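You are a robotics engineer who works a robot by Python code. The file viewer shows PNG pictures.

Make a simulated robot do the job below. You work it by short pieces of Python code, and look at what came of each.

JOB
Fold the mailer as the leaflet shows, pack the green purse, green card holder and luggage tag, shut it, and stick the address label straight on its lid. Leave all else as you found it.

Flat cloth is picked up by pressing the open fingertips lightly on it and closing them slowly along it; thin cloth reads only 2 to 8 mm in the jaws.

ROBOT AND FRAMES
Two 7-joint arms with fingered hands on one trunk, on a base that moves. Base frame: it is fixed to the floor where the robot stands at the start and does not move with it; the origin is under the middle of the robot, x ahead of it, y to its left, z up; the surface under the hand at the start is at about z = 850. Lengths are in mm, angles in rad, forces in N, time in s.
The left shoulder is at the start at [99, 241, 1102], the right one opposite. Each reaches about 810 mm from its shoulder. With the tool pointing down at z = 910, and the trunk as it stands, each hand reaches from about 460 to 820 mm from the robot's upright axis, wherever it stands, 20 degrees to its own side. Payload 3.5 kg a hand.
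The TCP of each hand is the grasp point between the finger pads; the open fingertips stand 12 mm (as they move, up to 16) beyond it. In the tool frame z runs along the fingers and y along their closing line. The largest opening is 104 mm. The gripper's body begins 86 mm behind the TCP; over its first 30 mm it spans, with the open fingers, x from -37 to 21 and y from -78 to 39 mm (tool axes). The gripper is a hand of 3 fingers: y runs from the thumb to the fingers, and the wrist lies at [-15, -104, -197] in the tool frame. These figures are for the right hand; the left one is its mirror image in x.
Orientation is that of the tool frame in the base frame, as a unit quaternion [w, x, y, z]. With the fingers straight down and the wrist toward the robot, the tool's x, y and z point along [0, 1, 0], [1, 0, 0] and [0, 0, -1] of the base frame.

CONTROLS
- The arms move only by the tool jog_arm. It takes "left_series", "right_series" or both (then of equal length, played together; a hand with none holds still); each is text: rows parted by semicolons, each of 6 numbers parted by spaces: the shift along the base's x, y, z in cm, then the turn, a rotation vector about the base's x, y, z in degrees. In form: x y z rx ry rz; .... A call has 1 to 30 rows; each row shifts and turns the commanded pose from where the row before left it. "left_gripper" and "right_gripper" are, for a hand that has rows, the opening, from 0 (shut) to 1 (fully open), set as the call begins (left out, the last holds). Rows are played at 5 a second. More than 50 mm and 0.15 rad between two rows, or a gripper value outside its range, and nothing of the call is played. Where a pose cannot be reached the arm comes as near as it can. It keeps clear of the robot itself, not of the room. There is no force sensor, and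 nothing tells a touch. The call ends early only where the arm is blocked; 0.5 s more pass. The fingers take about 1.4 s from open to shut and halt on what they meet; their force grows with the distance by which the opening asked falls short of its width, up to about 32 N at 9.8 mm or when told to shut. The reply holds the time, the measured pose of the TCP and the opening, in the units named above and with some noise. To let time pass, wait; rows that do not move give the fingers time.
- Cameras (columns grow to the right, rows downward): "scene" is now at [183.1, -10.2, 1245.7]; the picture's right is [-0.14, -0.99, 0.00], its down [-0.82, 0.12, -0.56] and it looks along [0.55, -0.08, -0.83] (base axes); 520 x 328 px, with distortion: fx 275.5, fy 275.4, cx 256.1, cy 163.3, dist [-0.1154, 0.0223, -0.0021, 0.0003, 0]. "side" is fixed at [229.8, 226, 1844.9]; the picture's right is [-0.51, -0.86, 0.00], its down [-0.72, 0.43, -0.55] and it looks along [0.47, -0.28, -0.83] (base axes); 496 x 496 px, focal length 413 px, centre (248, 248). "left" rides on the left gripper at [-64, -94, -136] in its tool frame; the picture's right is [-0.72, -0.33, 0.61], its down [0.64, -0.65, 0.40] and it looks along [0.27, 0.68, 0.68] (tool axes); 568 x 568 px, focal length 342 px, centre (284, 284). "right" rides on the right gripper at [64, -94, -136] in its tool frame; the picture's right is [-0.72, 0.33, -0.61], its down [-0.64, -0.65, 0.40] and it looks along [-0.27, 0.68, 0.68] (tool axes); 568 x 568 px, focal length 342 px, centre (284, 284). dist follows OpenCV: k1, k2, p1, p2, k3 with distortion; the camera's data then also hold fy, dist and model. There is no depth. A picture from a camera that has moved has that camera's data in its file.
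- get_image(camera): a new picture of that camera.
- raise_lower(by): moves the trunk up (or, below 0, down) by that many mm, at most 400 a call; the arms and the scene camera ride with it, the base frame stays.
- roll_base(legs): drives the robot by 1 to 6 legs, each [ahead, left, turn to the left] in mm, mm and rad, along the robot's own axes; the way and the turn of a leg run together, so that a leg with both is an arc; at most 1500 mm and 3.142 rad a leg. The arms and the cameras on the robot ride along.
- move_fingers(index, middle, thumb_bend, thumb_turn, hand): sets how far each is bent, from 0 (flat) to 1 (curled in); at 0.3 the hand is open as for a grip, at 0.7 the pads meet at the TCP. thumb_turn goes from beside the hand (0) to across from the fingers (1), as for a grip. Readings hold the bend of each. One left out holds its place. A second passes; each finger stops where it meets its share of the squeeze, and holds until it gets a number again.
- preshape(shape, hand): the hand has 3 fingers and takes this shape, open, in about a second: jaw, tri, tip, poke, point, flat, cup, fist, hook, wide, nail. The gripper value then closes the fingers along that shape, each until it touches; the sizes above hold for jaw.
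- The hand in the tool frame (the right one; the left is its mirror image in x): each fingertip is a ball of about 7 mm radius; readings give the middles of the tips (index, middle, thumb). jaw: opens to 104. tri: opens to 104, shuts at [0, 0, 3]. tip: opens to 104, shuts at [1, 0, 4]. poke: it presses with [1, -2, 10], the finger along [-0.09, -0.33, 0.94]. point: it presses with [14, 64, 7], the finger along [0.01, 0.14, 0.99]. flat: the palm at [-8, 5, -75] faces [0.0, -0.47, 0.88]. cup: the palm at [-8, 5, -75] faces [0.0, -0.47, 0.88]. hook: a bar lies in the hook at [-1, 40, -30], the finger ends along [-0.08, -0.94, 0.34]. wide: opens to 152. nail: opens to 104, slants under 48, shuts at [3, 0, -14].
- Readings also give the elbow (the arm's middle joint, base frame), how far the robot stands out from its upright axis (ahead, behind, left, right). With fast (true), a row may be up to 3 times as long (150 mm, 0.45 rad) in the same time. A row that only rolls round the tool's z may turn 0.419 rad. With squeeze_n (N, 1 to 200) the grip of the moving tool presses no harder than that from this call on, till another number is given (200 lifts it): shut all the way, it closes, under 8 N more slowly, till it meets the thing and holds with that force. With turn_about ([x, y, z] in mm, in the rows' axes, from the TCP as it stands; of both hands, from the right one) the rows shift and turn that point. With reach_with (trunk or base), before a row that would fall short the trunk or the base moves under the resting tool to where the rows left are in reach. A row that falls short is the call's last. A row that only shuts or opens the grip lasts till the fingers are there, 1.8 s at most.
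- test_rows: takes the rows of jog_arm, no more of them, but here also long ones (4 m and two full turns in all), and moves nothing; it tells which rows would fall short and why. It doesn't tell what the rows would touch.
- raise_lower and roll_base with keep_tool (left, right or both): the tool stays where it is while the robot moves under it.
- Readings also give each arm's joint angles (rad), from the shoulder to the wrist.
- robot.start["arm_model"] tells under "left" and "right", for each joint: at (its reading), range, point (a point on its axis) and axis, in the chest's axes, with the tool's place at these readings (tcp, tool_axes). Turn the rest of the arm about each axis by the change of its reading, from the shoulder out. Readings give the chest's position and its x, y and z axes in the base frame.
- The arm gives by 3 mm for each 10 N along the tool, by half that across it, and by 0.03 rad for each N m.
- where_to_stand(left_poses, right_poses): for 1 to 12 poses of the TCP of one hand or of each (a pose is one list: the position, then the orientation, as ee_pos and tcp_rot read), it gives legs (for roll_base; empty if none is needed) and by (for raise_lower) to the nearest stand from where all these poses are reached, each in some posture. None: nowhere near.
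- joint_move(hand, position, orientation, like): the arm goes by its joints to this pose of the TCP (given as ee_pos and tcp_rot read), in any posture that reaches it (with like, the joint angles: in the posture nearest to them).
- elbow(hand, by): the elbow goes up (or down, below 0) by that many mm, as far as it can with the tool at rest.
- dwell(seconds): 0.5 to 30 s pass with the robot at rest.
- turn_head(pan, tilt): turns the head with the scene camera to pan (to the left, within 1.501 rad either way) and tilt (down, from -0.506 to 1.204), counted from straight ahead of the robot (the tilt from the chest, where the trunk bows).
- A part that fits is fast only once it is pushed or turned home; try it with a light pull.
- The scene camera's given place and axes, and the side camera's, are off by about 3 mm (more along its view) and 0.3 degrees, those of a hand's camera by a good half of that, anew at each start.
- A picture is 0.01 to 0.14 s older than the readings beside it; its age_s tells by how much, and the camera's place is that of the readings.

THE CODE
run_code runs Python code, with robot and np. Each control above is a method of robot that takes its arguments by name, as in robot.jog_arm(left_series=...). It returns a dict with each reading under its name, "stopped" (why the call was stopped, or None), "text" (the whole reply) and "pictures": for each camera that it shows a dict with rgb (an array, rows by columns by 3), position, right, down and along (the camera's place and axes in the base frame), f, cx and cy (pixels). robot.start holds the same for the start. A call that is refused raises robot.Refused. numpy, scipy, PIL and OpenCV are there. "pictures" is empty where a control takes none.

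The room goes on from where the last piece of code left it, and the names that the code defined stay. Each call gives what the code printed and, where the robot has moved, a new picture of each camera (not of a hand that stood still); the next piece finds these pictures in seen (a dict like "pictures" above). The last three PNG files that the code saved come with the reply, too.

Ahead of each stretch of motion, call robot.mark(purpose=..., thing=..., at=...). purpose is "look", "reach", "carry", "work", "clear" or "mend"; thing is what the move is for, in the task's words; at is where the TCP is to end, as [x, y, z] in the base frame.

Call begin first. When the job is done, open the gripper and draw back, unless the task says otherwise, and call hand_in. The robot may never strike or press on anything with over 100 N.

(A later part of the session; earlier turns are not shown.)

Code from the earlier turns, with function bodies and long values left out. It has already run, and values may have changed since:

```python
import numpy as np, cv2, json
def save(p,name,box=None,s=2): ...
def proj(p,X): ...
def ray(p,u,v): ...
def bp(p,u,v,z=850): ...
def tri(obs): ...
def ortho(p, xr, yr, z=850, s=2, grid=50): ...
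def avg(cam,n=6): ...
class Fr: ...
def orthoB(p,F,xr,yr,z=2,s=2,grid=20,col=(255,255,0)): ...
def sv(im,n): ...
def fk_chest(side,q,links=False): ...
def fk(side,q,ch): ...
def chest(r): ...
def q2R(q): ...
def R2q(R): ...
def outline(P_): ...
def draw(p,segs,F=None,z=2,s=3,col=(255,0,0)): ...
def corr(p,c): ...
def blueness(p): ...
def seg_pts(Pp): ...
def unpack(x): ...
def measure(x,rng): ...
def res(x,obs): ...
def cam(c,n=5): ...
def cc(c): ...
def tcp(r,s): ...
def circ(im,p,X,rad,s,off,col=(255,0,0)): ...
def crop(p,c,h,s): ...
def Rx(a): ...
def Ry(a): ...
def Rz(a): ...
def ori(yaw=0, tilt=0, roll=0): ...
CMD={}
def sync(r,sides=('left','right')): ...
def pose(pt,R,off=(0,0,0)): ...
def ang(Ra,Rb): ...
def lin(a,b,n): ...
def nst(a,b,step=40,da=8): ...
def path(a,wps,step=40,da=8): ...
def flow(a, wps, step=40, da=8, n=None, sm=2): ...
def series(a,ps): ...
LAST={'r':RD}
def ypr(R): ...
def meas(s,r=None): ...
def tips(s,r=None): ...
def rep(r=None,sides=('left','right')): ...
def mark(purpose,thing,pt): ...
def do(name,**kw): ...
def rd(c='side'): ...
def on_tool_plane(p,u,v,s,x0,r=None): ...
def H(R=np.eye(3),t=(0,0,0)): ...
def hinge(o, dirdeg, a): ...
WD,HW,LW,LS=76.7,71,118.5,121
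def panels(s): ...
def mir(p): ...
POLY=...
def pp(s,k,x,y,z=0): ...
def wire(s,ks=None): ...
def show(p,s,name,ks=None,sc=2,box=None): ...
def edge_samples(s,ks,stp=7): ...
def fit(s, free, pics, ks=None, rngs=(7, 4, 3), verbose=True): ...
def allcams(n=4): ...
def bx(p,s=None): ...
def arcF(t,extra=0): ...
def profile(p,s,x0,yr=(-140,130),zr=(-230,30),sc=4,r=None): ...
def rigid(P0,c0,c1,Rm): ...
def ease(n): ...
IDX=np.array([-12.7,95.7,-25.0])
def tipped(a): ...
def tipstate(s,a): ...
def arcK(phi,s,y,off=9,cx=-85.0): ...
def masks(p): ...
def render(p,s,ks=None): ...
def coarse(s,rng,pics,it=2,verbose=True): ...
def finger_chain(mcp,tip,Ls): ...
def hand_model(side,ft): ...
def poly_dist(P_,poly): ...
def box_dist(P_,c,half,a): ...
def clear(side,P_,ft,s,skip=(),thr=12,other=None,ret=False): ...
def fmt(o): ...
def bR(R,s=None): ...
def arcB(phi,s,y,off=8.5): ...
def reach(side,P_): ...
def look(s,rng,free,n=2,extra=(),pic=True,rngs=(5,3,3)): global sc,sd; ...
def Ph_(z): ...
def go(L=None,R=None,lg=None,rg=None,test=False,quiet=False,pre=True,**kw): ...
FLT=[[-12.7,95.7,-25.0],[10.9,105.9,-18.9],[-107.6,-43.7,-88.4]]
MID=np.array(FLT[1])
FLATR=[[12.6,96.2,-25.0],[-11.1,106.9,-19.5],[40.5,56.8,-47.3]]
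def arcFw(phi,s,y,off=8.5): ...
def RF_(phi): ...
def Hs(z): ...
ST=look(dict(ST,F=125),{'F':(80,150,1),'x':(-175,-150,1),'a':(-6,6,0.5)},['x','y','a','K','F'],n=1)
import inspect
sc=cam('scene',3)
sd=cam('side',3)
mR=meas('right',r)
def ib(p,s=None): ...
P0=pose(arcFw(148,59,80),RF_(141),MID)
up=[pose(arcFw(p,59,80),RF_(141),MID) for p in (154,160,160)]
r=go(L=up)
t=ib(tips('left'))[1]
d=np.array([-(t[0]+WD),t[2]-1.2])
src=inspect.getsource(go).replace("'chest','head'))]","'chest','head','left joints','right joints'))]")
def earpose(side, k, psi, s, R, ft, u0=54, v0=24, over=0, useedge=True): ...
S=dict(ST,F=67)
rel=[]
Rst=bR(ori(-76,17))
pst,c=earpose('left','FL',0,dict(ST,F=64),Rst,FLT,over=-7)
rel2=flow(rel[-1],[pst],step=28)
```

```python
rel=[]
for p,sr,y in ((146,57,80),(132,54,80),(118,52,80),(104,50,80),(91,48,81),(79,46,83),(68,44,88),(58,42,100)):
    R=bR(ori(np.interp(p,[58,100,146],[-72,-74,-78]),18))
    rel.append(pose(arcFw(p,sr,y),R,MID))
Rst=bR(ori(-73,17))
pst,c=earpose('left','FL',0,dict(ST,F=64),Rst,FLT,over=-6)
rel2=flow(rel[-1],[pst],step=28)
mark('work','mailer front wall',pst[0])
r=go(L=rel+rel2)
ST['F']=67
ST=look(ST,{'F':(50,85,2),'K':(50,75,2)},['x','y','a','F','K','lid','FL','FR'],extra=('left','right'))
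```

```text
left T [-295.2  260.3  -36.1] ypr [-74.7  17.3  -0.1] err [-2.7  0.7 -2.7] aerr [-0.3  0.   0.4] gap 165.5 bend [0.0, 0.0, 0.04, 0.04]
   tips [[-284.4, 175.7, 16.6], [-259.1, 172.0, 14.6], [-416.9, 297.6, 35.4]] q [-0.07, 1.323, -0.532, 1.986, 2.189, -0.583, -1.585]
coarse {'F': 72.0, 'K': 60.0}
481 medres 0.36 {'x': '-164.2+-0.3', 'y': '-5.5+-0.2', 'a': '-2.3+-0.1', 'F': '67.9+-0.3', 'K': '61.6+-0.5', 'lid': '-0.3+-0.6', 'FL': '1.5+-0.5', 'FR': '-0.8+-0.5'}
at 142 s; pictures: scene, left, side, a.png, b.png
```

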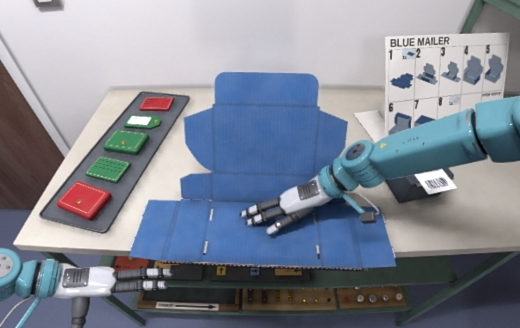

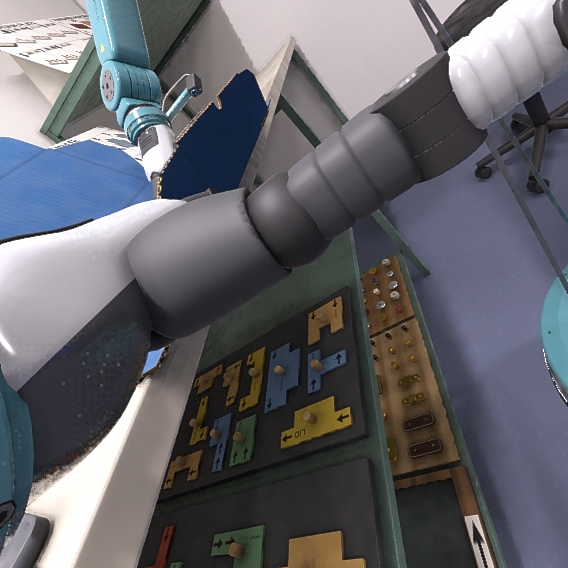

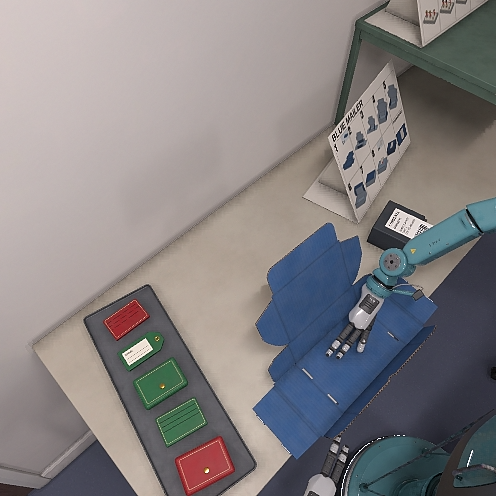

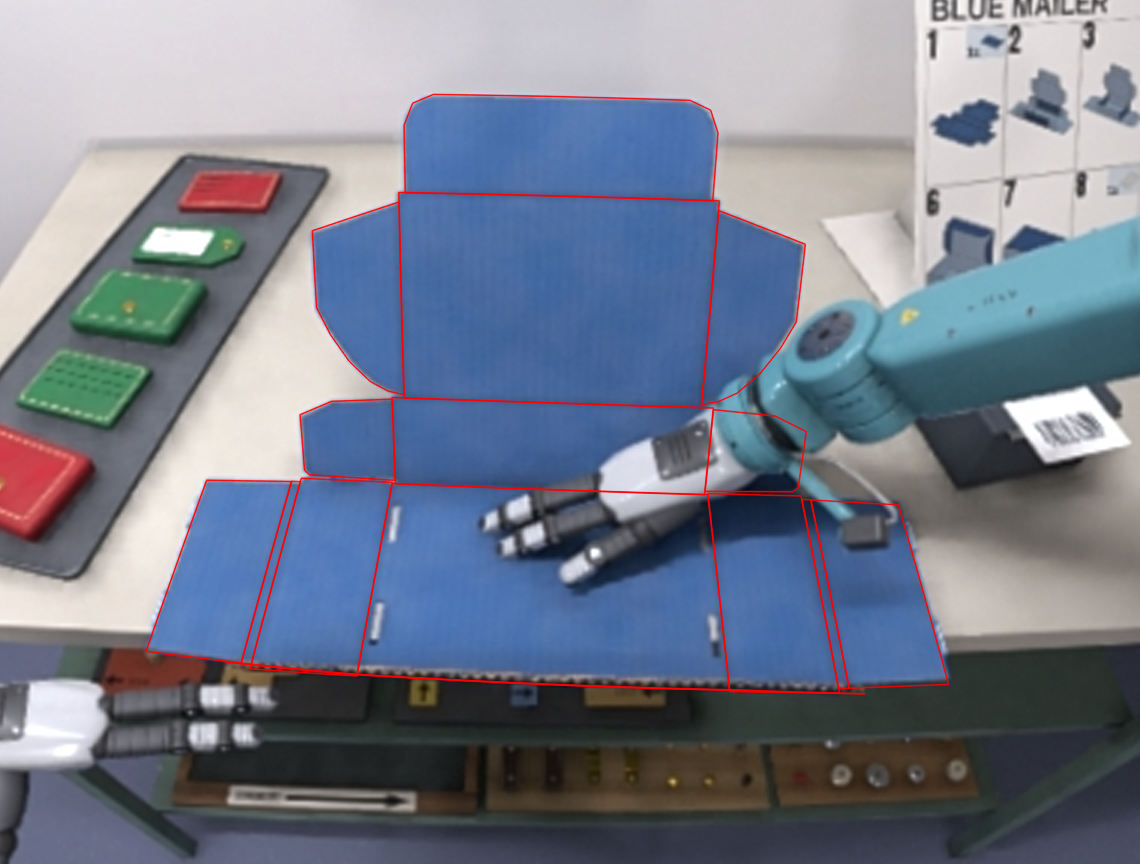

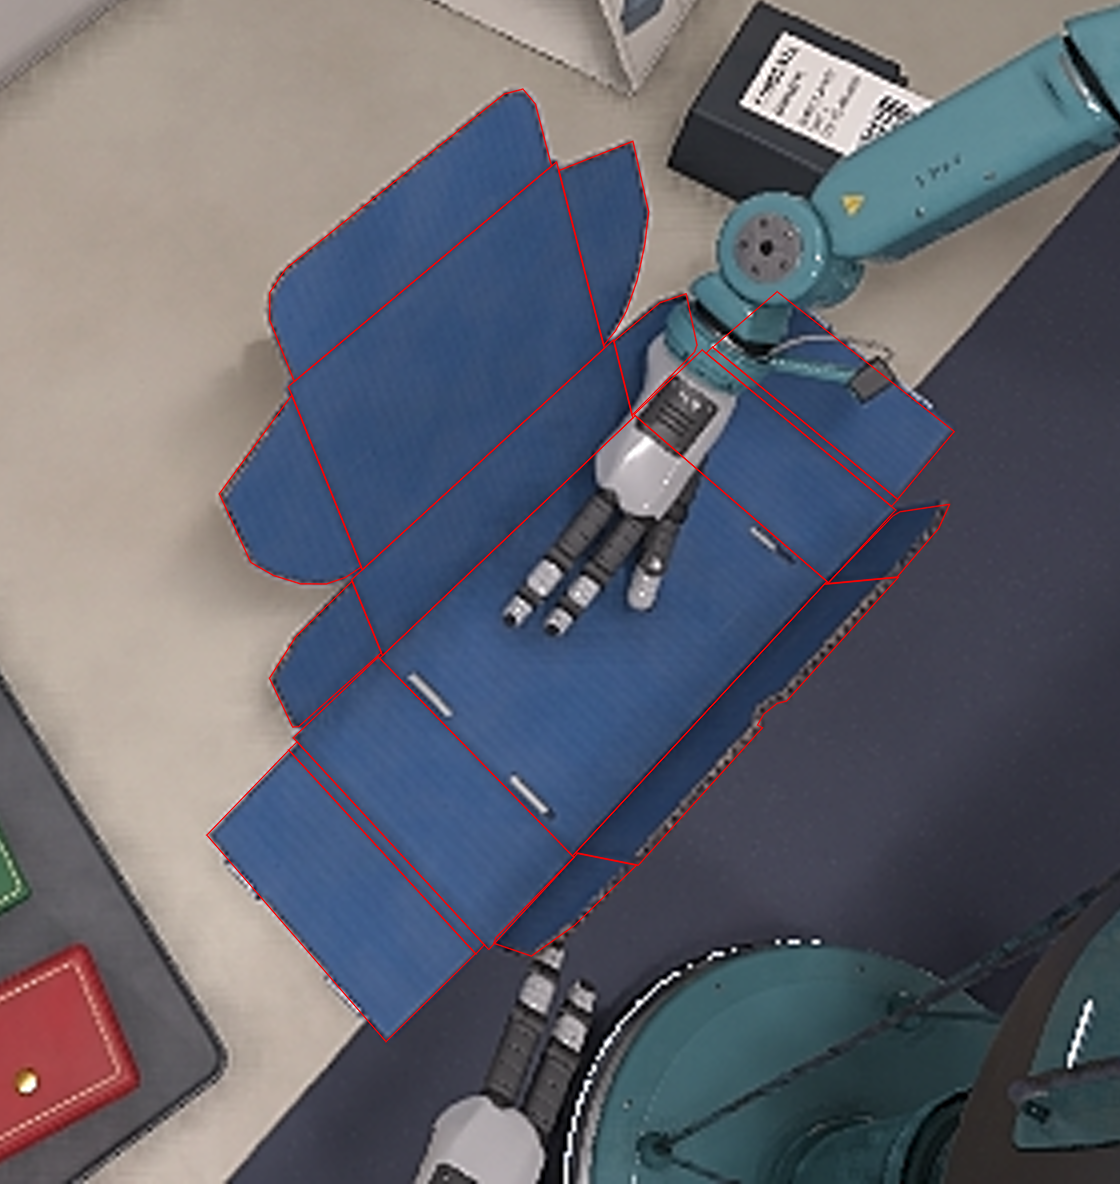

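```python
ST['FL']=0; ST['FR']=0; ST['lid']=0
def earpath(side,k,S,ft,psis,yaws,tilts,u0=54,v0=24,ov=4,dfl=-8):
    out=[]; wall=k[0]
    for psi in psis:
        w=S[wall]+np.interp(psi,[0,45,90,130,175],[0,2,0,dfl*0.55,dfl])
        R=bR(ori(np.interp(psi,[0,90,175],yaws),np.interp(psi,[0,90,175],tilts)),S)
        s=dict(S,**{wall:w,k:psi}); p,c=earpose(side,k,psi,s,R,ft,u0=u0,v0=v0,over=ov*max(psi,0)/175)
        out.append((p,s,c))
    return out
ep=earpath('left','FL',ST,FLT,[0,18,36,54,72,90,107,123,138,151,162,171],[-73,-77,-82],[17,16,15])
for p,s,c in ep: print(s['FL'],ib(p[0]+p[1]@MID),c,fmt(clear('left',p,FLT,s,thr=10,other=(mR,FLATR),skip=[('FL',n) for n in('index','middle','idxtip','midtip')])))
L=[p for p,s,c in ep]
mark('work','mailer front left ear',L[-1][0])
r=go(L=L)
print(ib(tips('left')))
ST['FL']=168; ST['F']=61
ST=look(ST,{'F':(50,75,2)},['x','y','a','F','K'],extra=('right',),pic=False)
cr=cam('right',1)
save(sc,'a.png',(100,150,340,310),5); save(sd,'b.png',(250,330,400,470),7); show(cr,ST,'c.png',sc=2)
```

```text
0 [-92.8 172.2  19.6] [53.7 23.1 -8. ] 
18 [-76.3 172.4  26.2] [54.2 23.2 -8. ] 
36 [-60.1 167.1  32. ] [54.8 23.  -8. ] 
54 [-46.  156.8  36.8] [55.9 22.6 -8. ] 
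72 [-34.9 142.5  40.6] [58.1 21.5 -8. ] 
90 [-27.  124.5  42.7] [61.7 19.7 -8. ] 
107 [-24.7 105.   43.2] [42.8 30.4 -8. ] 
123 [-26.   90.7  42.1] [46.7 28.7 -8. ] 
138 [-31.2  77.8  39.1] [49.5 27.3 -8. ] 
151 [-38.6  68.5  34.9] [51.2 26.5 -8. ] 
162 [-46.6  62.5  30.5] [52.2 26.  -8. ] 
171 [-53.8  59.1  26.4] [52.8 25.7 -8. ] F/idxtip:4.3 F/index:7.7
left T [-238.5  151.   -20.5] ypr [-83.7  15.3   0.1] err [-1.9 -0.4 -1.1] aerr [-0.2 -0.1  0.4] gap 166.2 bend [0.0, 0.0, 0.04, 0.04]
   tips [[-239.1, 64.9, 28.4], [-216.6, 56.2, 25.5], [-352.8, 204.2, 53.1]] q [0.454, 0.956, -0.813, 1.948, 1.639, -0.833, -1.031]
[[ -77.6   67.4   28.4]
 [ -54.7   59.5   25.5]
 [-196.7  202.    53.1]]
coarse {'F': 60.0}
351 medres 0.27 {'x': '-164.3+-0.3', 'y': '-5.8+-0.2', 'a': '-2.1+-0.1', 'F': '59.9+-0.8', 'K': '61.2+-0.1'}
at 145 s; pictures: scene, left, side, a.png, b.png, c.png
```

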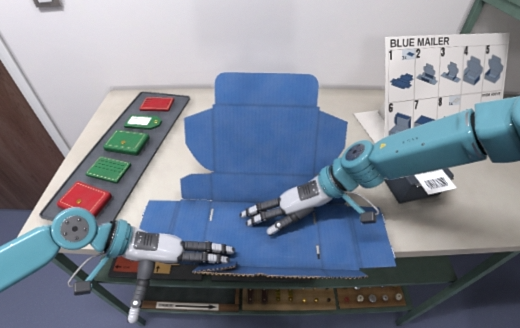

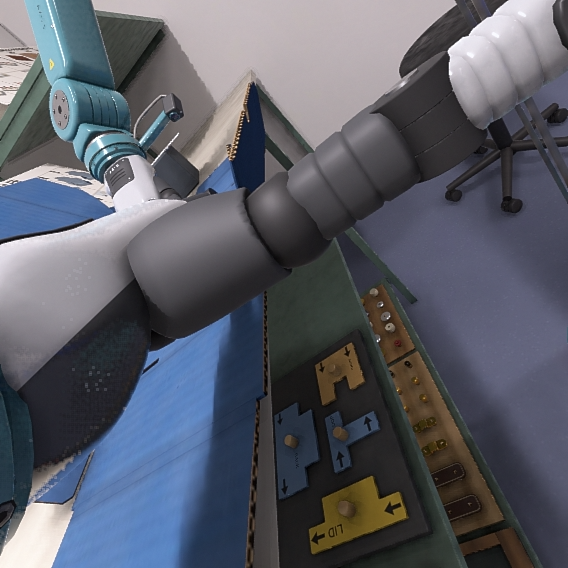

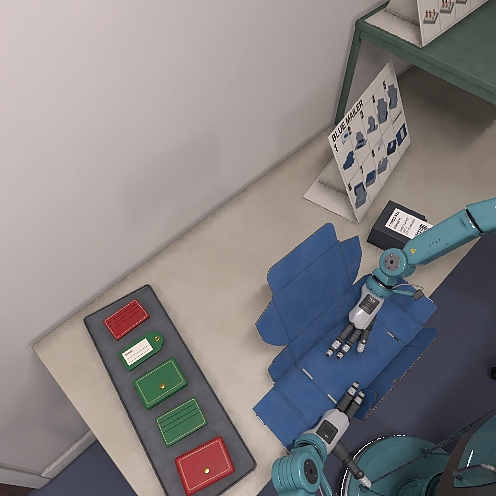

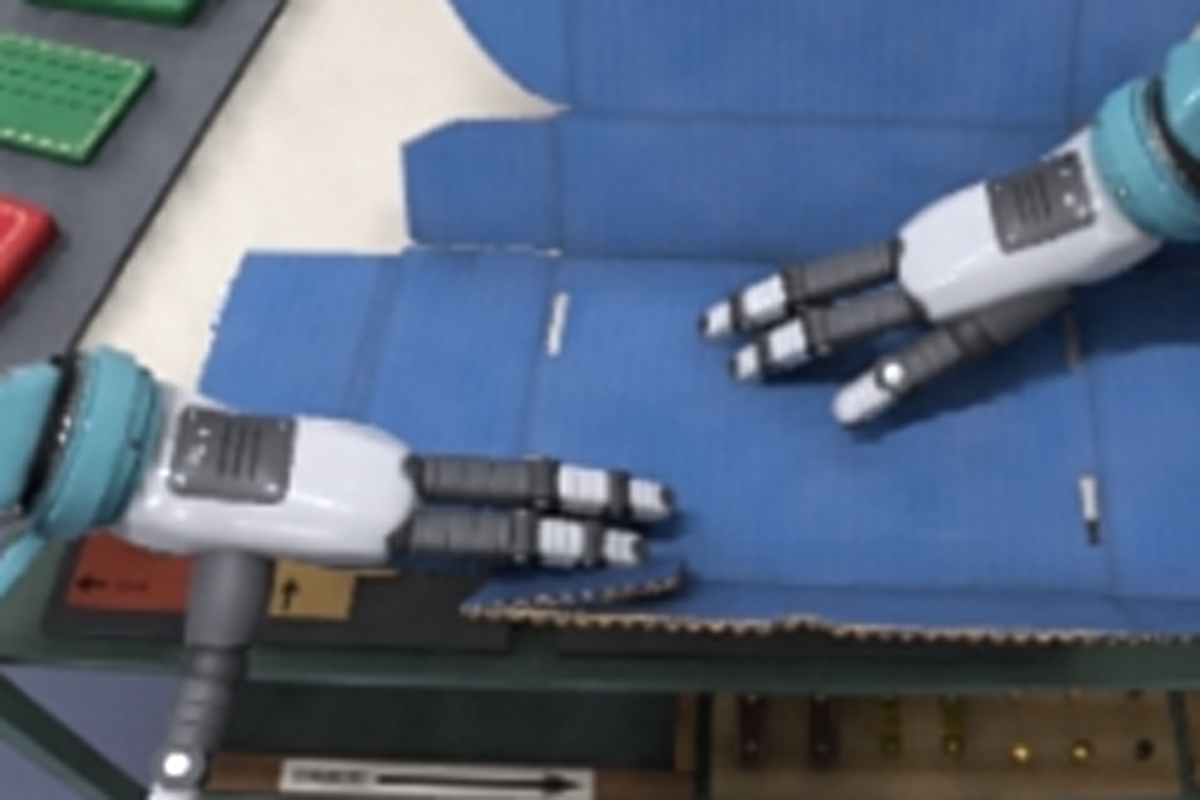

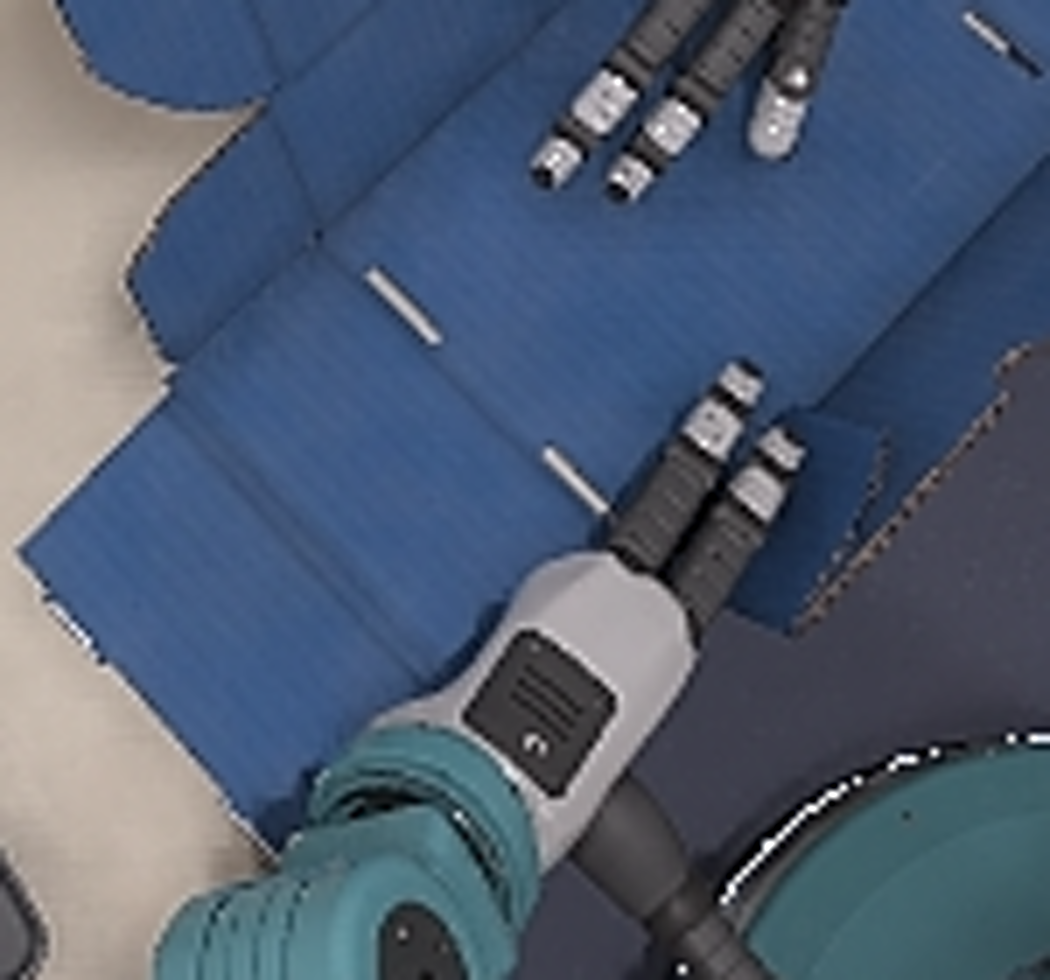

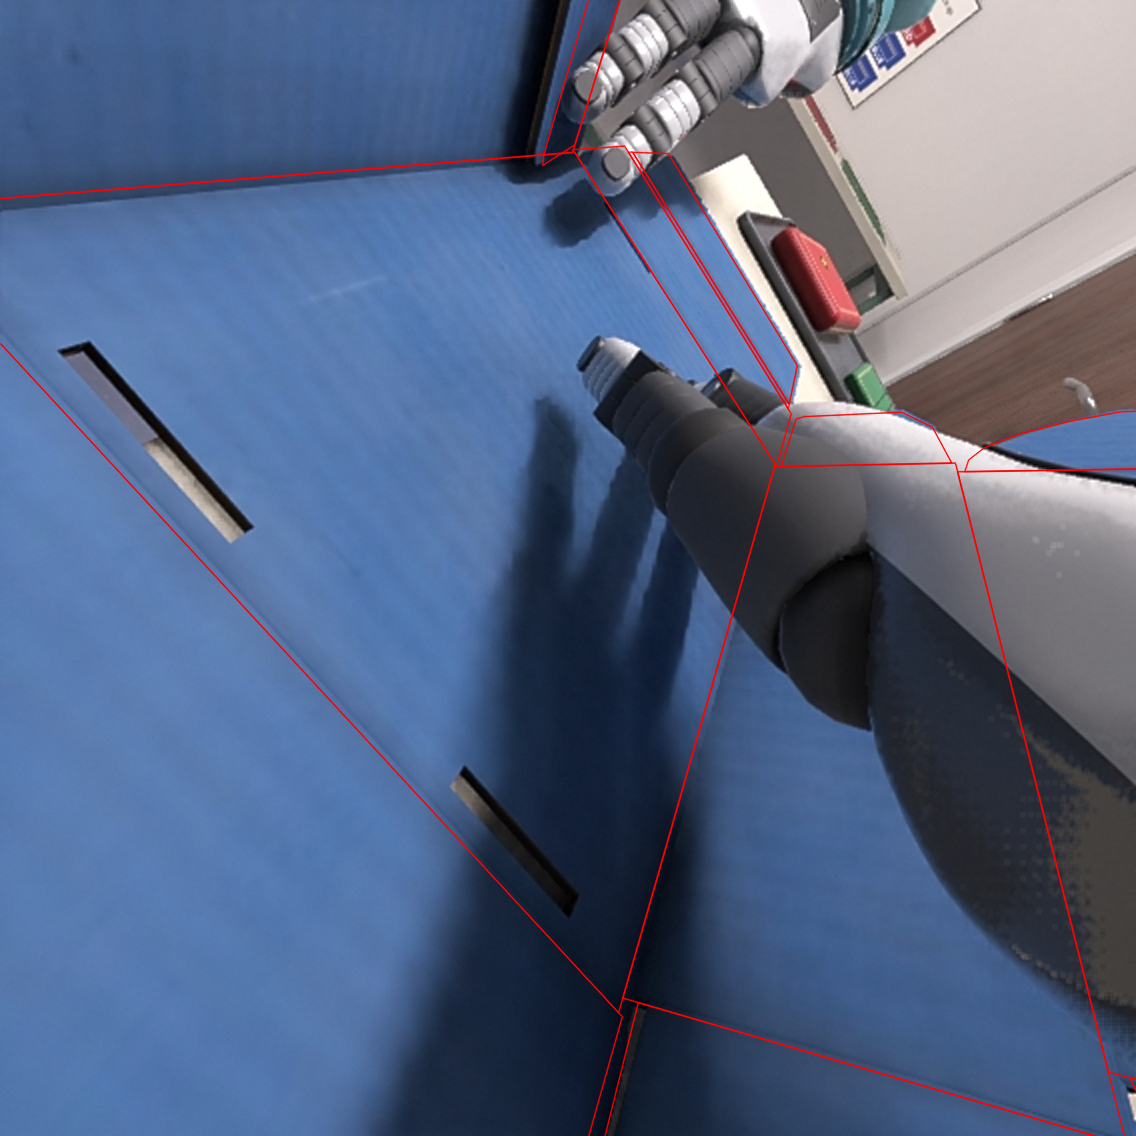

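```python
S=dict(ST,F=68,FL=80)
FING=('index','middle','idxtip','midtip')
ek=earpath('left','KL',S,FLT,[0,16,32,48,64,80,96,112,127,141,153,163,172],[-82,-78,-74],[20,17,15],v0=24)
for p,s,c in ek: print(s['KL'],ib(p[0]+p[1]@MID),c,fmt(clear('left',p,FLT,s,thr=10,other=(mR,FLATR),skip=[('KL',n) for n in FING])))
back=[p for p,s,c in earpath('left','FL',dict(ST,F=68),FLT,[158,140,120,100,82],[-73,-77,-82],[17,16,15],ov=0)]
p0,c=earpose('left','KL',0,S,ek[0][0][1],FLT,over=-5)
Rm=bR(ori(-80,19))
wp=[pose(bx([-15,165,42]),Rm,MID),pose(bx([55,205,32]),Rm,MID),pose(bx([ib(p0[0]+p0[1]@MID)[0]+6,206,22]),p0[1],MID),p0]
tr=flow(back[-1],wp,step=24,sm=1)
for p in back[-1:]+tr: print(ib(p[0]+p[1]@MID),fmt(clear('left',p,FLT,S,thr=12)))
print(reach('left',back+tr)); 
```

```text
0 [126.7 164.8  11.7] [ 74.6 -33.   -8.4] goods/wrist:2.0 table/midtip:4.7 goods/cam:6.3 table/idxtip:7.0
16 [107.4 166.4  22. ] [ 69.  -30.2  -8.5] 
32 [ 91.1 162.9  29.8] [ 56.8 -22.6  -8. ] 
48 [ 76.7 156.1  36. ] [ 59.4 -21.8  -8. ] 
64 [ 63.6 145.3  41.7] [ 63.4 -20.4  -8. ] 
80 [ 53.5 132.1  45.8] [ 43.4 -28.2  -8. ] 
96 [ 48.  119.3  48.1] [ 47.7 -26.8  -8. ] 
112 [ 48.2 104.6  48.7] [ 50.7 -25.8  -8. ] 
127 [52.8 91.1 46.8] [ 52.3 -25.3  -8. ] 
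141 [60.  80.3 42.7] [ 53.1 -25.   -8. ] 
153 [67.8 72.8 37.9] [ 53.6 -24.9  -8. ] 
163 [75.2 68.3 33. ] [ 53.9 -24.9  -8. ] 
172 [82.2 65.5 28.1] [ 54.1 -24.9  -8. ] K/midtip:3.6
[-30.2 134.8  41.9] FL/midtip:-2.1 FL/idxtip:7.5
[-20.2 152.6  42. ] 
[ -6.7 168.1  41. ] 
[ 11.7 180.2  38.2] 
[ 31.1 191.3  35.4] 
[ 51.  200.3  32.6] 
[ 71.6 204.6  30. ] 
[ 92.8 205.4  27.4] KL/midtip:7.3
[114.3 205.7  24.8] goods/thumb:10.5
[129.8 201.   21.4] goods/thumb:8.7 goods/wrist:11.7
[133.8 185.8  15.8] goods/wrist:6.1 table/midtip:8.8 KL/idxtip:10.4 goods/cam:10.4 table/idxtip:11.1
[131.1 164.8   9.3] goods/wrist:-0.4 table/midtip:2.3 KL/index:3.0 goods/cam:3.9 table/idxtip:4.6 KL/idxtip:5.3 table/middle:7.8 tray/thumb:11.9
every row is in reach
at 145 s; pictures: scene, side
```

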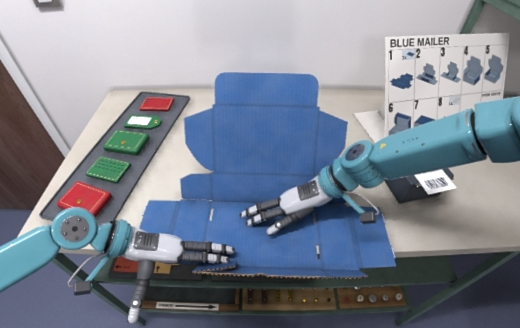

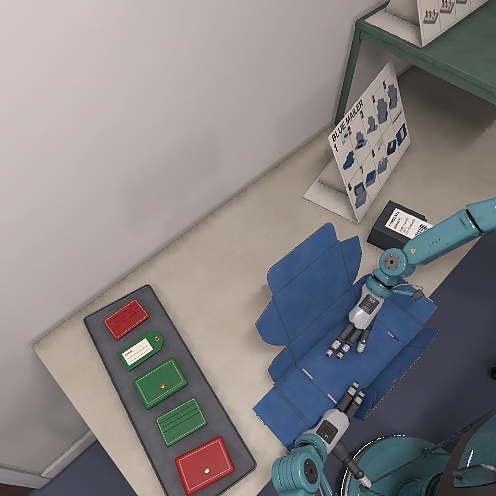

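```python
def earpath(side,k,S,ft,psis,yaws,tilts,u0=54,v0=(24,24,24),ov=4,dfl=-8):
    out=[]; wall=k[0]
    for psi in psis:
        w=S[wall]+np.interp(psi,[0,45,90,130,175],[0,2,0,dfl*0.55,dfl])
        R=bR(ori(np.interp(psi,[0,90,175],yaws),np.interp(psi,[0,90,175],tilts)),S)
        s=dict(S,**{wall:w,k:psi}); p,c=earpose(side,k,psi,s,R,ft,u0=u0,v0=np.interp(psi,[0,90,175],v0),over=ov*max(psi,0)/175)
        out.append((p,s,c))
    return out
ek=earpath('left','KL',S,FLT,[0,16,32,48,64,80,96,112,127,141,153,163,171],[-82,-78,-74],[15,15,15],v0=(40,25,21),dfl=-7)
for p,s,c in ek: print(s['KL'],ib(p[0]+p[1]@MID),c,fmt(clear('left',p,FLT,s,thr=14,other=(mR,FLATR),skip=[('KL',n) for n in FING])))
p0,c=earpose('left','KL',0,S,ek[0][0][1],FLT,v0=40,over=-3)
t0=ib(p0[0]+p0[1]@MID)
Rm=bR(ori(-80,16))
wp=[pose(bx([-15,165,42]),Rm,MID),pose(bx([62,206,38]),Rm,MID),pose(bx([t0[0]+4,208,32]),p0[1],MID),p0]
tr=flow(back[-1],wp,step=27,sm=1)
for p in back[-1:]+tr: print(ib(p[0]+p[1]@MID),fmt(clear('left',p,FLT,S,thr=14)))
L=back+tr+[p for p,s,c in ek[1:]]
print(len(L),reach('left',L[:30]))
```

```text
0 [135.3 165.   24.4] [ 73.4 -50.7  -8.7] 
16 [114.2 166.8  32.7] [ 68.4 -44.6  -8.5] 
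32 [ 96.1 163.   38.6] [ 56.7 -33.4  -8. ] 
48 [ 80.4 156.2  42.6] [ 59.2 -30.   -8. ] 
64 [ 66.2 145.4  46. ] [ 63.3 -26.   -8. ] 
80 [ 54.8 132.1  47.9] [ 43.2 -30.7  -8. ] 
96 [ 48.4 119.3  48.6] [ 47.6 -27.4  -8. ] 
112 [ 47.9 104.6  48.5] [ 50.6 -25.7  -8. ] 
127 [52.  91.1 45.9] [ 52.2 -24.5  -8. ] 
141 [58.7 80.3 41.3] [ 53.1 -23.6  -8. ] 
153 [66.2 72.8 36.1] [ 53.6 -22.9  -8. ] 
163 [73.3 68.3 30.9] [ 53.8 -22.4  -8. ] K/midtip:11.8
171 [79.3 65.7 26.4] [ 54.1 -22.   -8. ] K/midtip:4.5 K/middle:12.0
[-30.2 134.8  41.9] FL/midtip:-2.1 FL/idxtip:7.5 FL/middle:13.6
[-19.  153.6  41.8] 
[ -2.9 169.7  41.3] 
[ 18.3 182.7  40.3] 
[ 40.6 194.5  39.1] 
[ 63.7 203.4  37.9] 
[ 87.2 206.6  36.1] KL/midtip:11.0
[111.5 207.2  34.3] KL/midtip:13.2
[130.6 203.   31.7] 
[138.5 188.   27.9] KL/idxtip:9.0 KL/index:12.2
[138.  165.   22.9] KL/index:1.1 KL/idxtip:3.9
27 every row is in reach
at 145 s; pictures: scene, side
```

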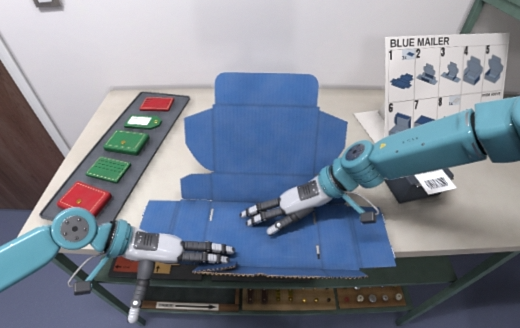

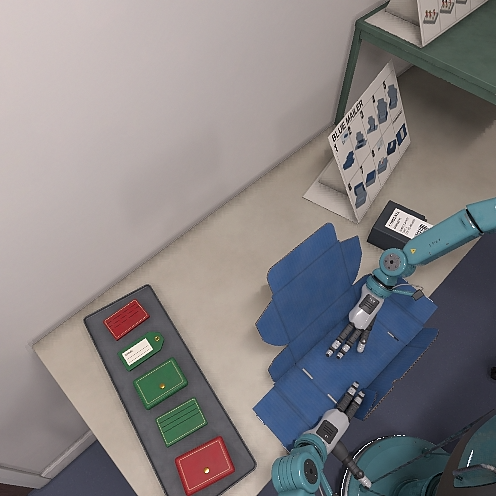

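```python
mark('reach','mailer back left ear',tr[-1][0])
r=go(L=back+tr,quiet=True)
print(ib(tips('left')))
L=[p for p,s,c in ek[1:]]
mark('work','mailer back left ear',L[-1][0])
r=go(L=L)
print(ib(tips('left')))
ST.update(FL=80,F=67,KL=170,K=55)
ST=look(ST,{'K':(40,70,2)},['x','y','a','F','K','lid'],extra=('right',),pic=False)
cr=cam('right',1)
show(sc,ST,'a.png',sc=4,box=(100,60,400,310)); show(sd,ST,'b.png',sc=6,box=(240,290,400,470)); show(cr,ST,'c.png',sc=2)
```

```text
[[112.7 171.8  23.8]
 [136.6 164.8  20.3]
 [ -4.  308.5  49.6]]
left T [-118.6  148.5  -21.1] ypr [-76.3  15.4   0.3] err [-2.4 -0.5 -1.9] aerr [-0.4 -0.3  0. ] gap 165.6 bend [0.0, 0.0, 0.04, 0.04]
   tips [[-109.3, 61.9, 28.3], [-85.2, 55.6, 26.8], [-239.0, 186.7, 52.0]] q [0.702, 0.724, -0.827, 1.545, 1.655, -0.927, -1.054]
[[ 52.4  69.7  28.3]
 [ 76.7  64.3  26.8]
 [-81.9 189.6  52. ]]
coarse {'K': 54.0}
334 medres 0.26 {'x': '-164.6+-0.3', 'y': '-5.8+-0.3', 'a': '-2.1+-0.1', 'F': '60.5+-0.5', 'K': '52.6+-0.6', 'lid': '0.4+-0.8'}
at 152 s; pictures: scene, right, left, side, a.png, b.png, c.png
```

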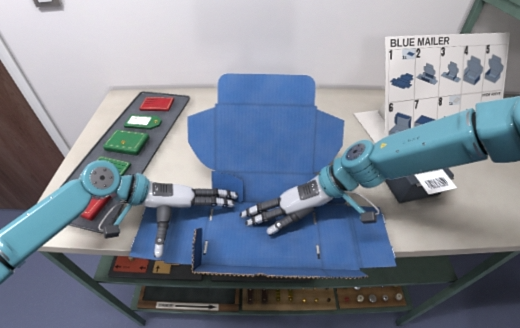

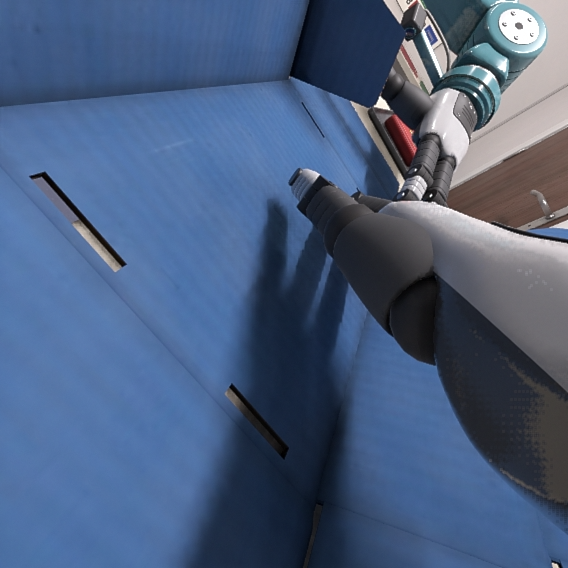

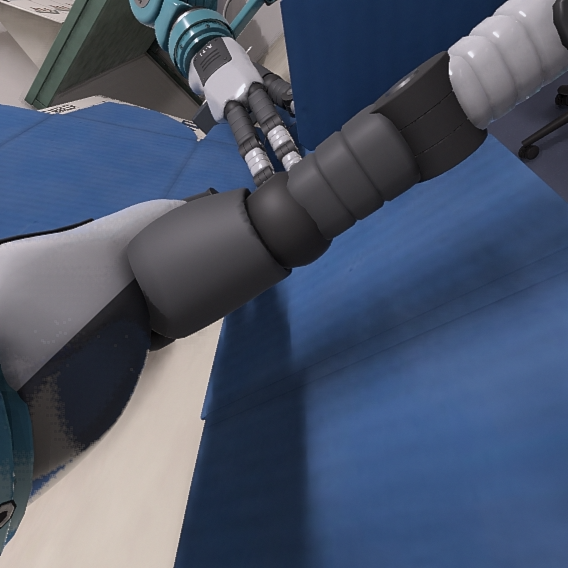

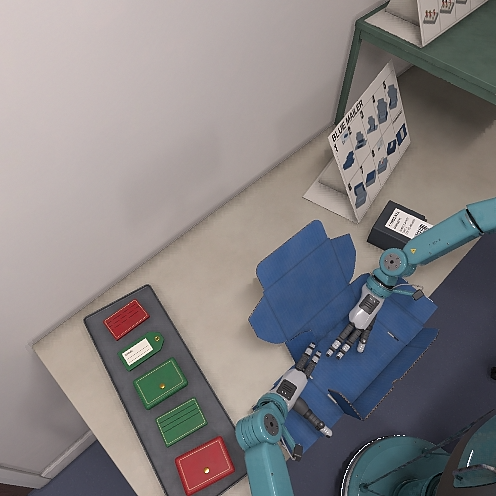

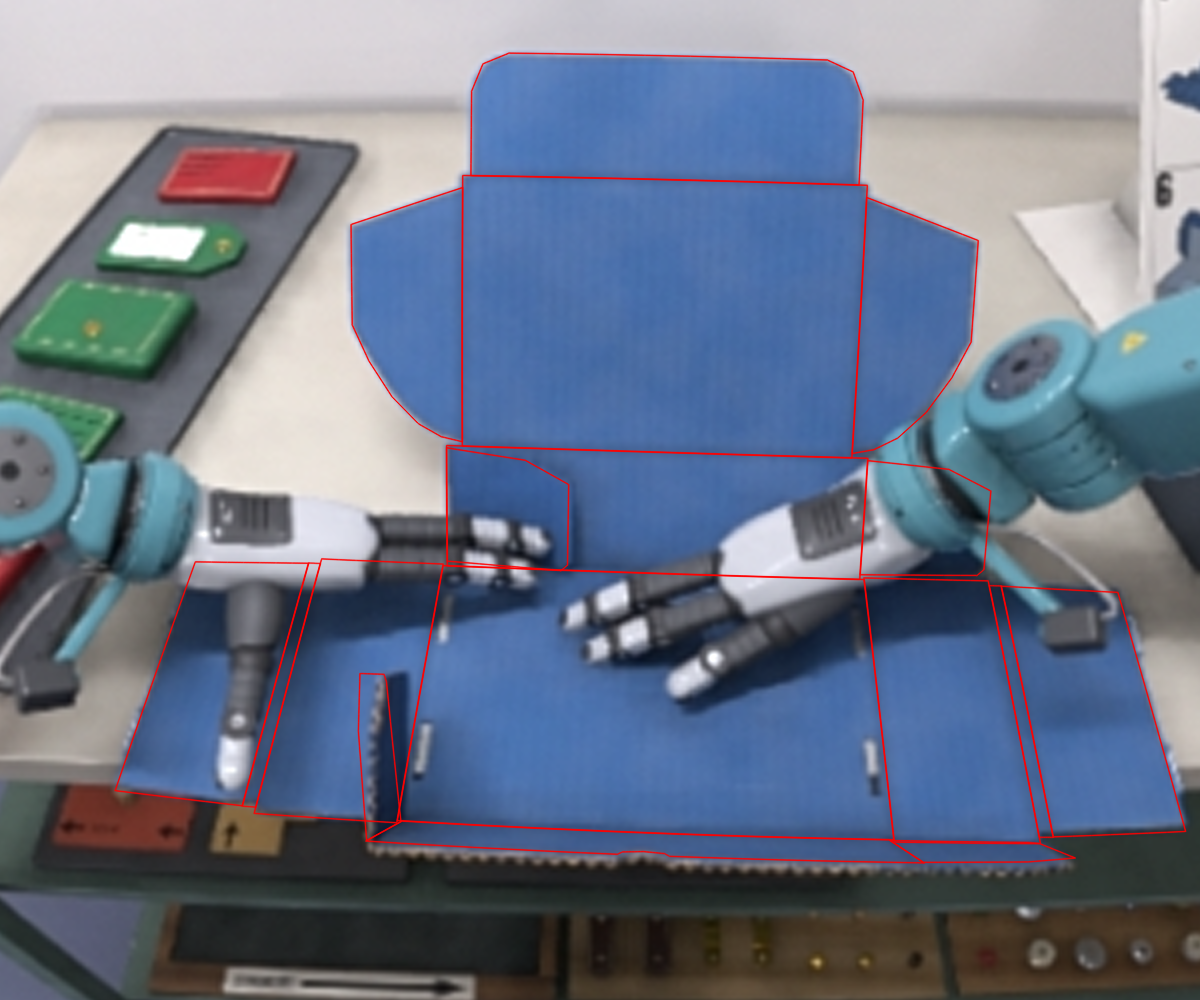

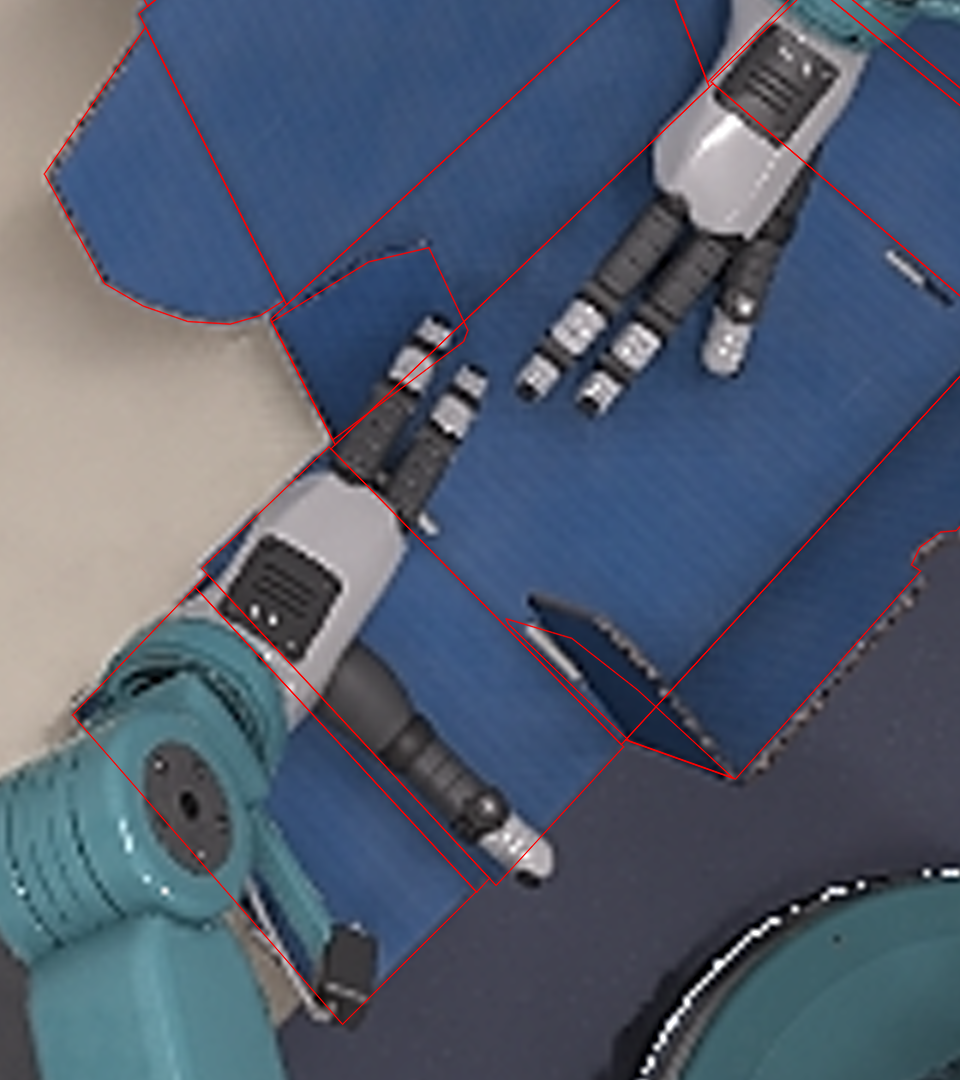

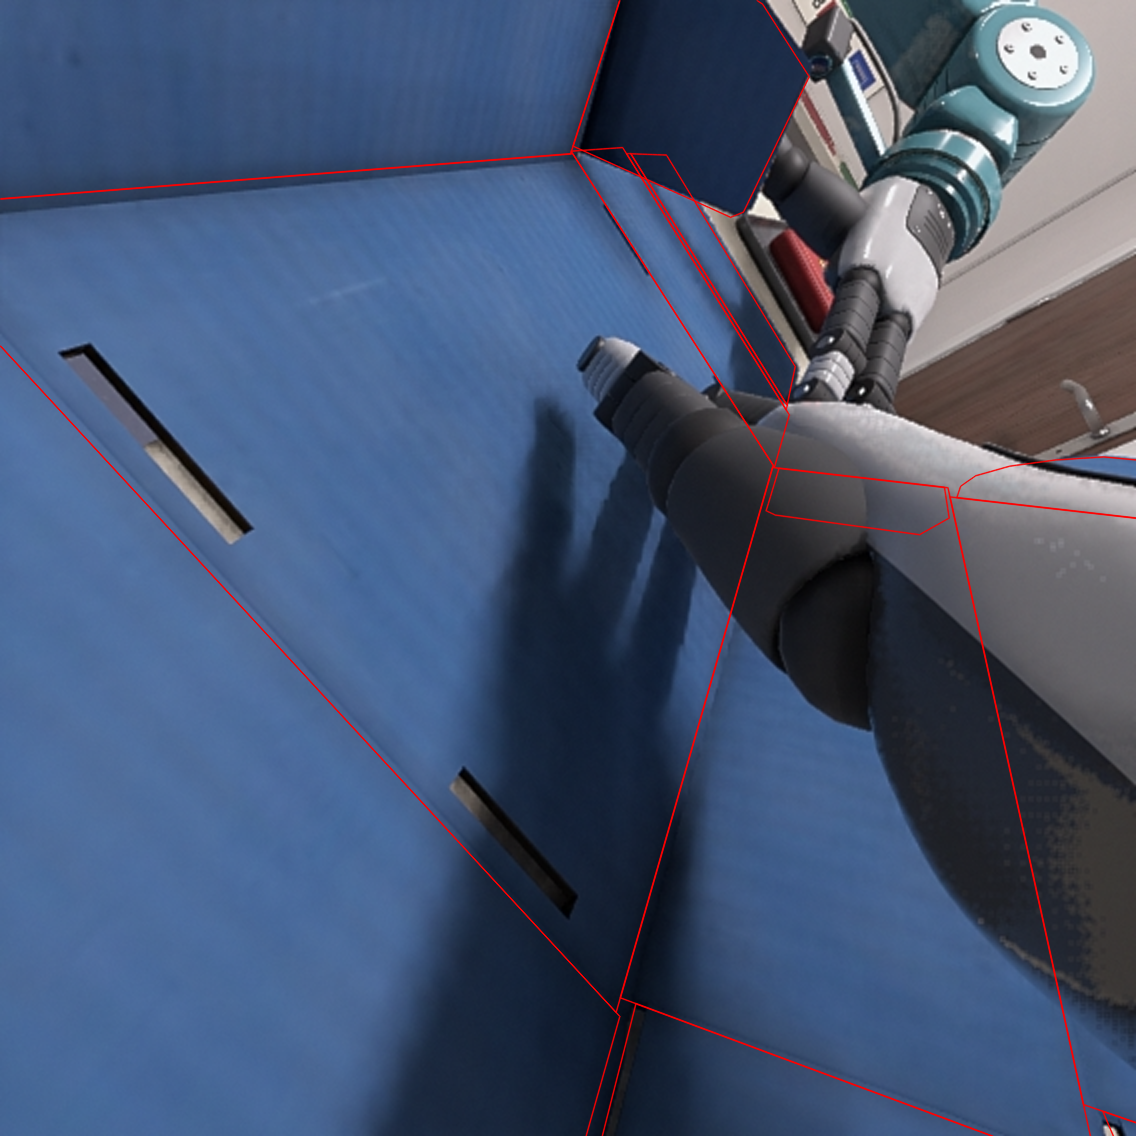

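```python
FLATL=(np.array(FLATR)*[-1,1,1]).tolist()
mR=meas('right'); ftR=LAST['r']['right_fingertips']
def states(S):
    return [dict(S,F=f,K=k,FL=e,KL=e) for f,k in((60,55),(72,72),(88,88)) for e in(76,90)]
def worst(side,p,ft,SS,thr=15,other=None,skip=()):
    o={}
    for s in SS:
        for k,v in clear(side,p,ft,s,thr=thr,other=other,skip=skip).items(): o[k]=min(v,o.get(k,99))
    return o
skipb=[(a,b) for a in('base','table') for b in FING]
for nm,ft in(('out',FLT),('flat',FLATL)):
  for (x,y) in((-12,15),(-10,0)):
    for yaw in(-90,-100):
      for tilt in(0,-8):
        p=pose(bx([x,y,8]),bR(ori(yaw,tilt)),MID)
        print(nm,x,y,yaw,tilt,ib(p[0]+p[1]@IDX),fmt(worst('left',p,ft,states(ST),other=(mR,ftR),skip=skipb)))
print(robot.start['arm_model']['left'])
```

```text
out -12 15 -90 0 [-35.6  25.2  14.1] FL/palm:-4.4 FL/thumb:-4.1
out -12 15 -90 -8 [-35.6  24.3  15.5] FL/thumb:2.2 FL/palm:8.8
out -12 15 -100 0 [-33.5  29.1  14.1] FL/palm:0.4 KL/palm:4.0 FL/thumb:4.6 KL/thumb:14.1 otherhand/midtip:14.5 otherhand/middle:14.8 FL/index:14.8
out -12 15 -100 -8 [-33.6  28.2  15.5] lL/wrist:9.0 FL/thumb:9.1 FL/palm:13.9 otherhand/midtip:14.7
out -10 0 -90 0 [-33.6  10.2  14.1] FL/thumb:-14.1 FL/palm:1.5 otherhand/midtip:8.1 otherhand/middle:14.0 F/thumb:14.4
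out -10 0 -90 -8 [-33.6   9.3  15.5] FL/thumb:1.4 otherhand/midtip:8.1 otherhand/middle:14.2
out -10 0 -100 0 [-31.5  14.1  14.1] FL/thumb:-4.4 lL/wrist:5.2 KL/palm:6.4 otherhand/midtip:8.1 FL/palm:8.4 otherhand/middle:11.5 KL/thumb:11.8
out -10 0 -100 -8 [-31.6  13.2  15.5] lL/wrist:3.5 FL/thumb:6.0 otherhand/midtip:8.1 otherhand/middle:12.0
flat -12 15 -90 0 [-35.6  25.2  14.1] FL/thumb:-12.4 FL/palm:-4.4 F/thumb:2.0 F/thtip:3.0
flat -12 15 -90 -8 [-35.6  24.3  15.5] FL/thumb:-8.2 F/thumb:2.4 F/thtip:3.4 FL/palm:8.8
flat -12 15 -100 0 [-33.5  29.1  14.1] FL/thumb:-9.8 FL/palm:0.4 KL/palm:4.0 KL/thumb:14.1 otherhand/midtip:14.5 otherhand/middle:14.8 FL/index:14.8 F/thumb:14.8
flat -12 15 -100 -8 [-33.6  28.2  15.5] FL/thumb:-5.7 lL/wrist:9.0 FL/palm:13.9 F/thumb:13.9 otherhand/midtip:14.8 F/thtip:14.8
flat -10 0 -90 0 [-33.6  10.2  14.1] FL/thumb:-12.6 FL/palm:1.5 F/thumb:4.0 F/thtip:5.0 otherhand/midtip:6.9 otherhand/middle:14.0
flat -10 0 -90 -8 [-33.6   9.3  15.5] FL/thumb:-0.2 F/thumb:4.4 F/thtip:5.4 otherhand/midtip:7.0 otherhand/middle:13.9
flat -10 0 -100 0 [-31.5  14.1  14.1] FL/thumb:-10.0 lL/wrist:5.2 KL/palm:6.4 otherhand/midtip:6.9 FL/palm:8.4 otherhand/middle:11.6 KL/thumb:11.8
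flat -10 0 -100 -8 [-31.6  13.2  15.5] lL/wrist:3.5 FL/thumb:5.3 otherhand/midtip:7.0 otherhand/middle:12.0
{'at': [1.70082, 1.06587, -0.59271, 2.24711, 1.48615, -2.0101, 0.99379], 'range': [[-1.15192, 2.96706], [-0.40143, 2.56563], [-2.56563, 2.56563], [0.03491, 2.51327], [-2.86234, 2.86234], [-2.00713, 2.00713], [-3.00197, 3.00197]], 'point': [[20.0, 173.5, 0.0], [20.0, 240.5, 0.0], [63.4, 319.7, 5.7], [175.5, 496.7, 44.4], [192.5, 443.9, 119.7], [191.4, 300.3, 243.1], [233.4, 300.3, 207.6]], 'axis': [[0.0, -1.0, 0.0], [-0.1296, 0.0, 0.9916], [-0.4796, -0.8752, -0.0627], [0.7922, -0.4012, -0.4598], [0.006, 0.7585, -0.6516], [-0.541, -0.5456, -0.64], [-0.7637, -0.0001, 0.6456]], 'slides': [False, False, False, False, False, False, False], 'tcp': [336.9, 285.2, 73.9], 'tool_axes': [[-0.0001, 1.0, 0.0], [0.9752, 0.0001, 0.2214], [0.2214, 0.0, -0.9752]]}
at 152 s; pictures: none, as the robot has not moved
```

```python
JAW=[[-6,7,4],[11,7,4],[0,-8,3]]; JAWR=[[6,7,4],[-11,7,4],[0,-8,3]]
S=dict(ST,F=60,K=58,FL=86,KL=86)
for (x,y) in((-22,52),(-15,55),(-25,45)):
    p=pose(bx([x,y,12]),bR(ori(-90,5))); print(x,y,fmt(worst('left',p,JAW,states(ST),thr=25,other=(mR,ftR),skip=skipb+[('base','thtip'),('table','thtip'),('base','thumb'),('table','thumb')])))
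back=[p for p,s,c in earpath('left','KL',S,FLT,[158,140,120,102,86],[-82,-78,-74],[15,15,15],v0=(40,27,21),ov=0,dfl=-5)]
top=pose(bx([0,178,92]),bR(ori(-88,8)))
print('tips at top',ib(top[0]+top[1]@MID))
tr=flow(back[-1],[(back[-1][0]+[-8,10,22],back[-1][1]),top],step=36)
for p in tr: print(ib(p[0]+p[1]@MID),fmt(clear('left',p,FLT,S,thr=14,other=(mR,ftR))))
for t in np.linspace(0,1,5):
    ft=np.array(FLT)*(1-t)+np.array(JAW)*t; ft[:2,2]+=20*np.sin(np.pi*t); ft[2]+=np.array([-15,-20,20])*np.sin(np.pi*t)
    print(t,fmt(clear('left',top,ft,S,thr=20,other=(mR,ftR))))
print(reach('left',back+tr))
```

```text
-22 52 otherhand/midtip:16.5 otherhand/middle:16.7 FL/thumb:18.2
-15 55 otherhand/middle:11.0 otherhand/midtip:11.0 FL/thumb:15.2
-25 45 otherhand/midtip:18.1 otherhand/middle:18.5
tips at top [ 14.5  76.2 125.5]
[ 47.6 127.9  73.8] KL/midtip:-3.1 KL/idxtip:10.4 KL/middle:12.1
[ 36.1 115.   91.7] KL/midtip:5.9 KL/middle:11.7
[ 25.2  96.2 108.7] 
[ 14.5  76.2 125.5] 
0.0 
0.25 
0.5 
0.75 
1.0 
every row is in reach
at 152 s; pictures: scene, side
```

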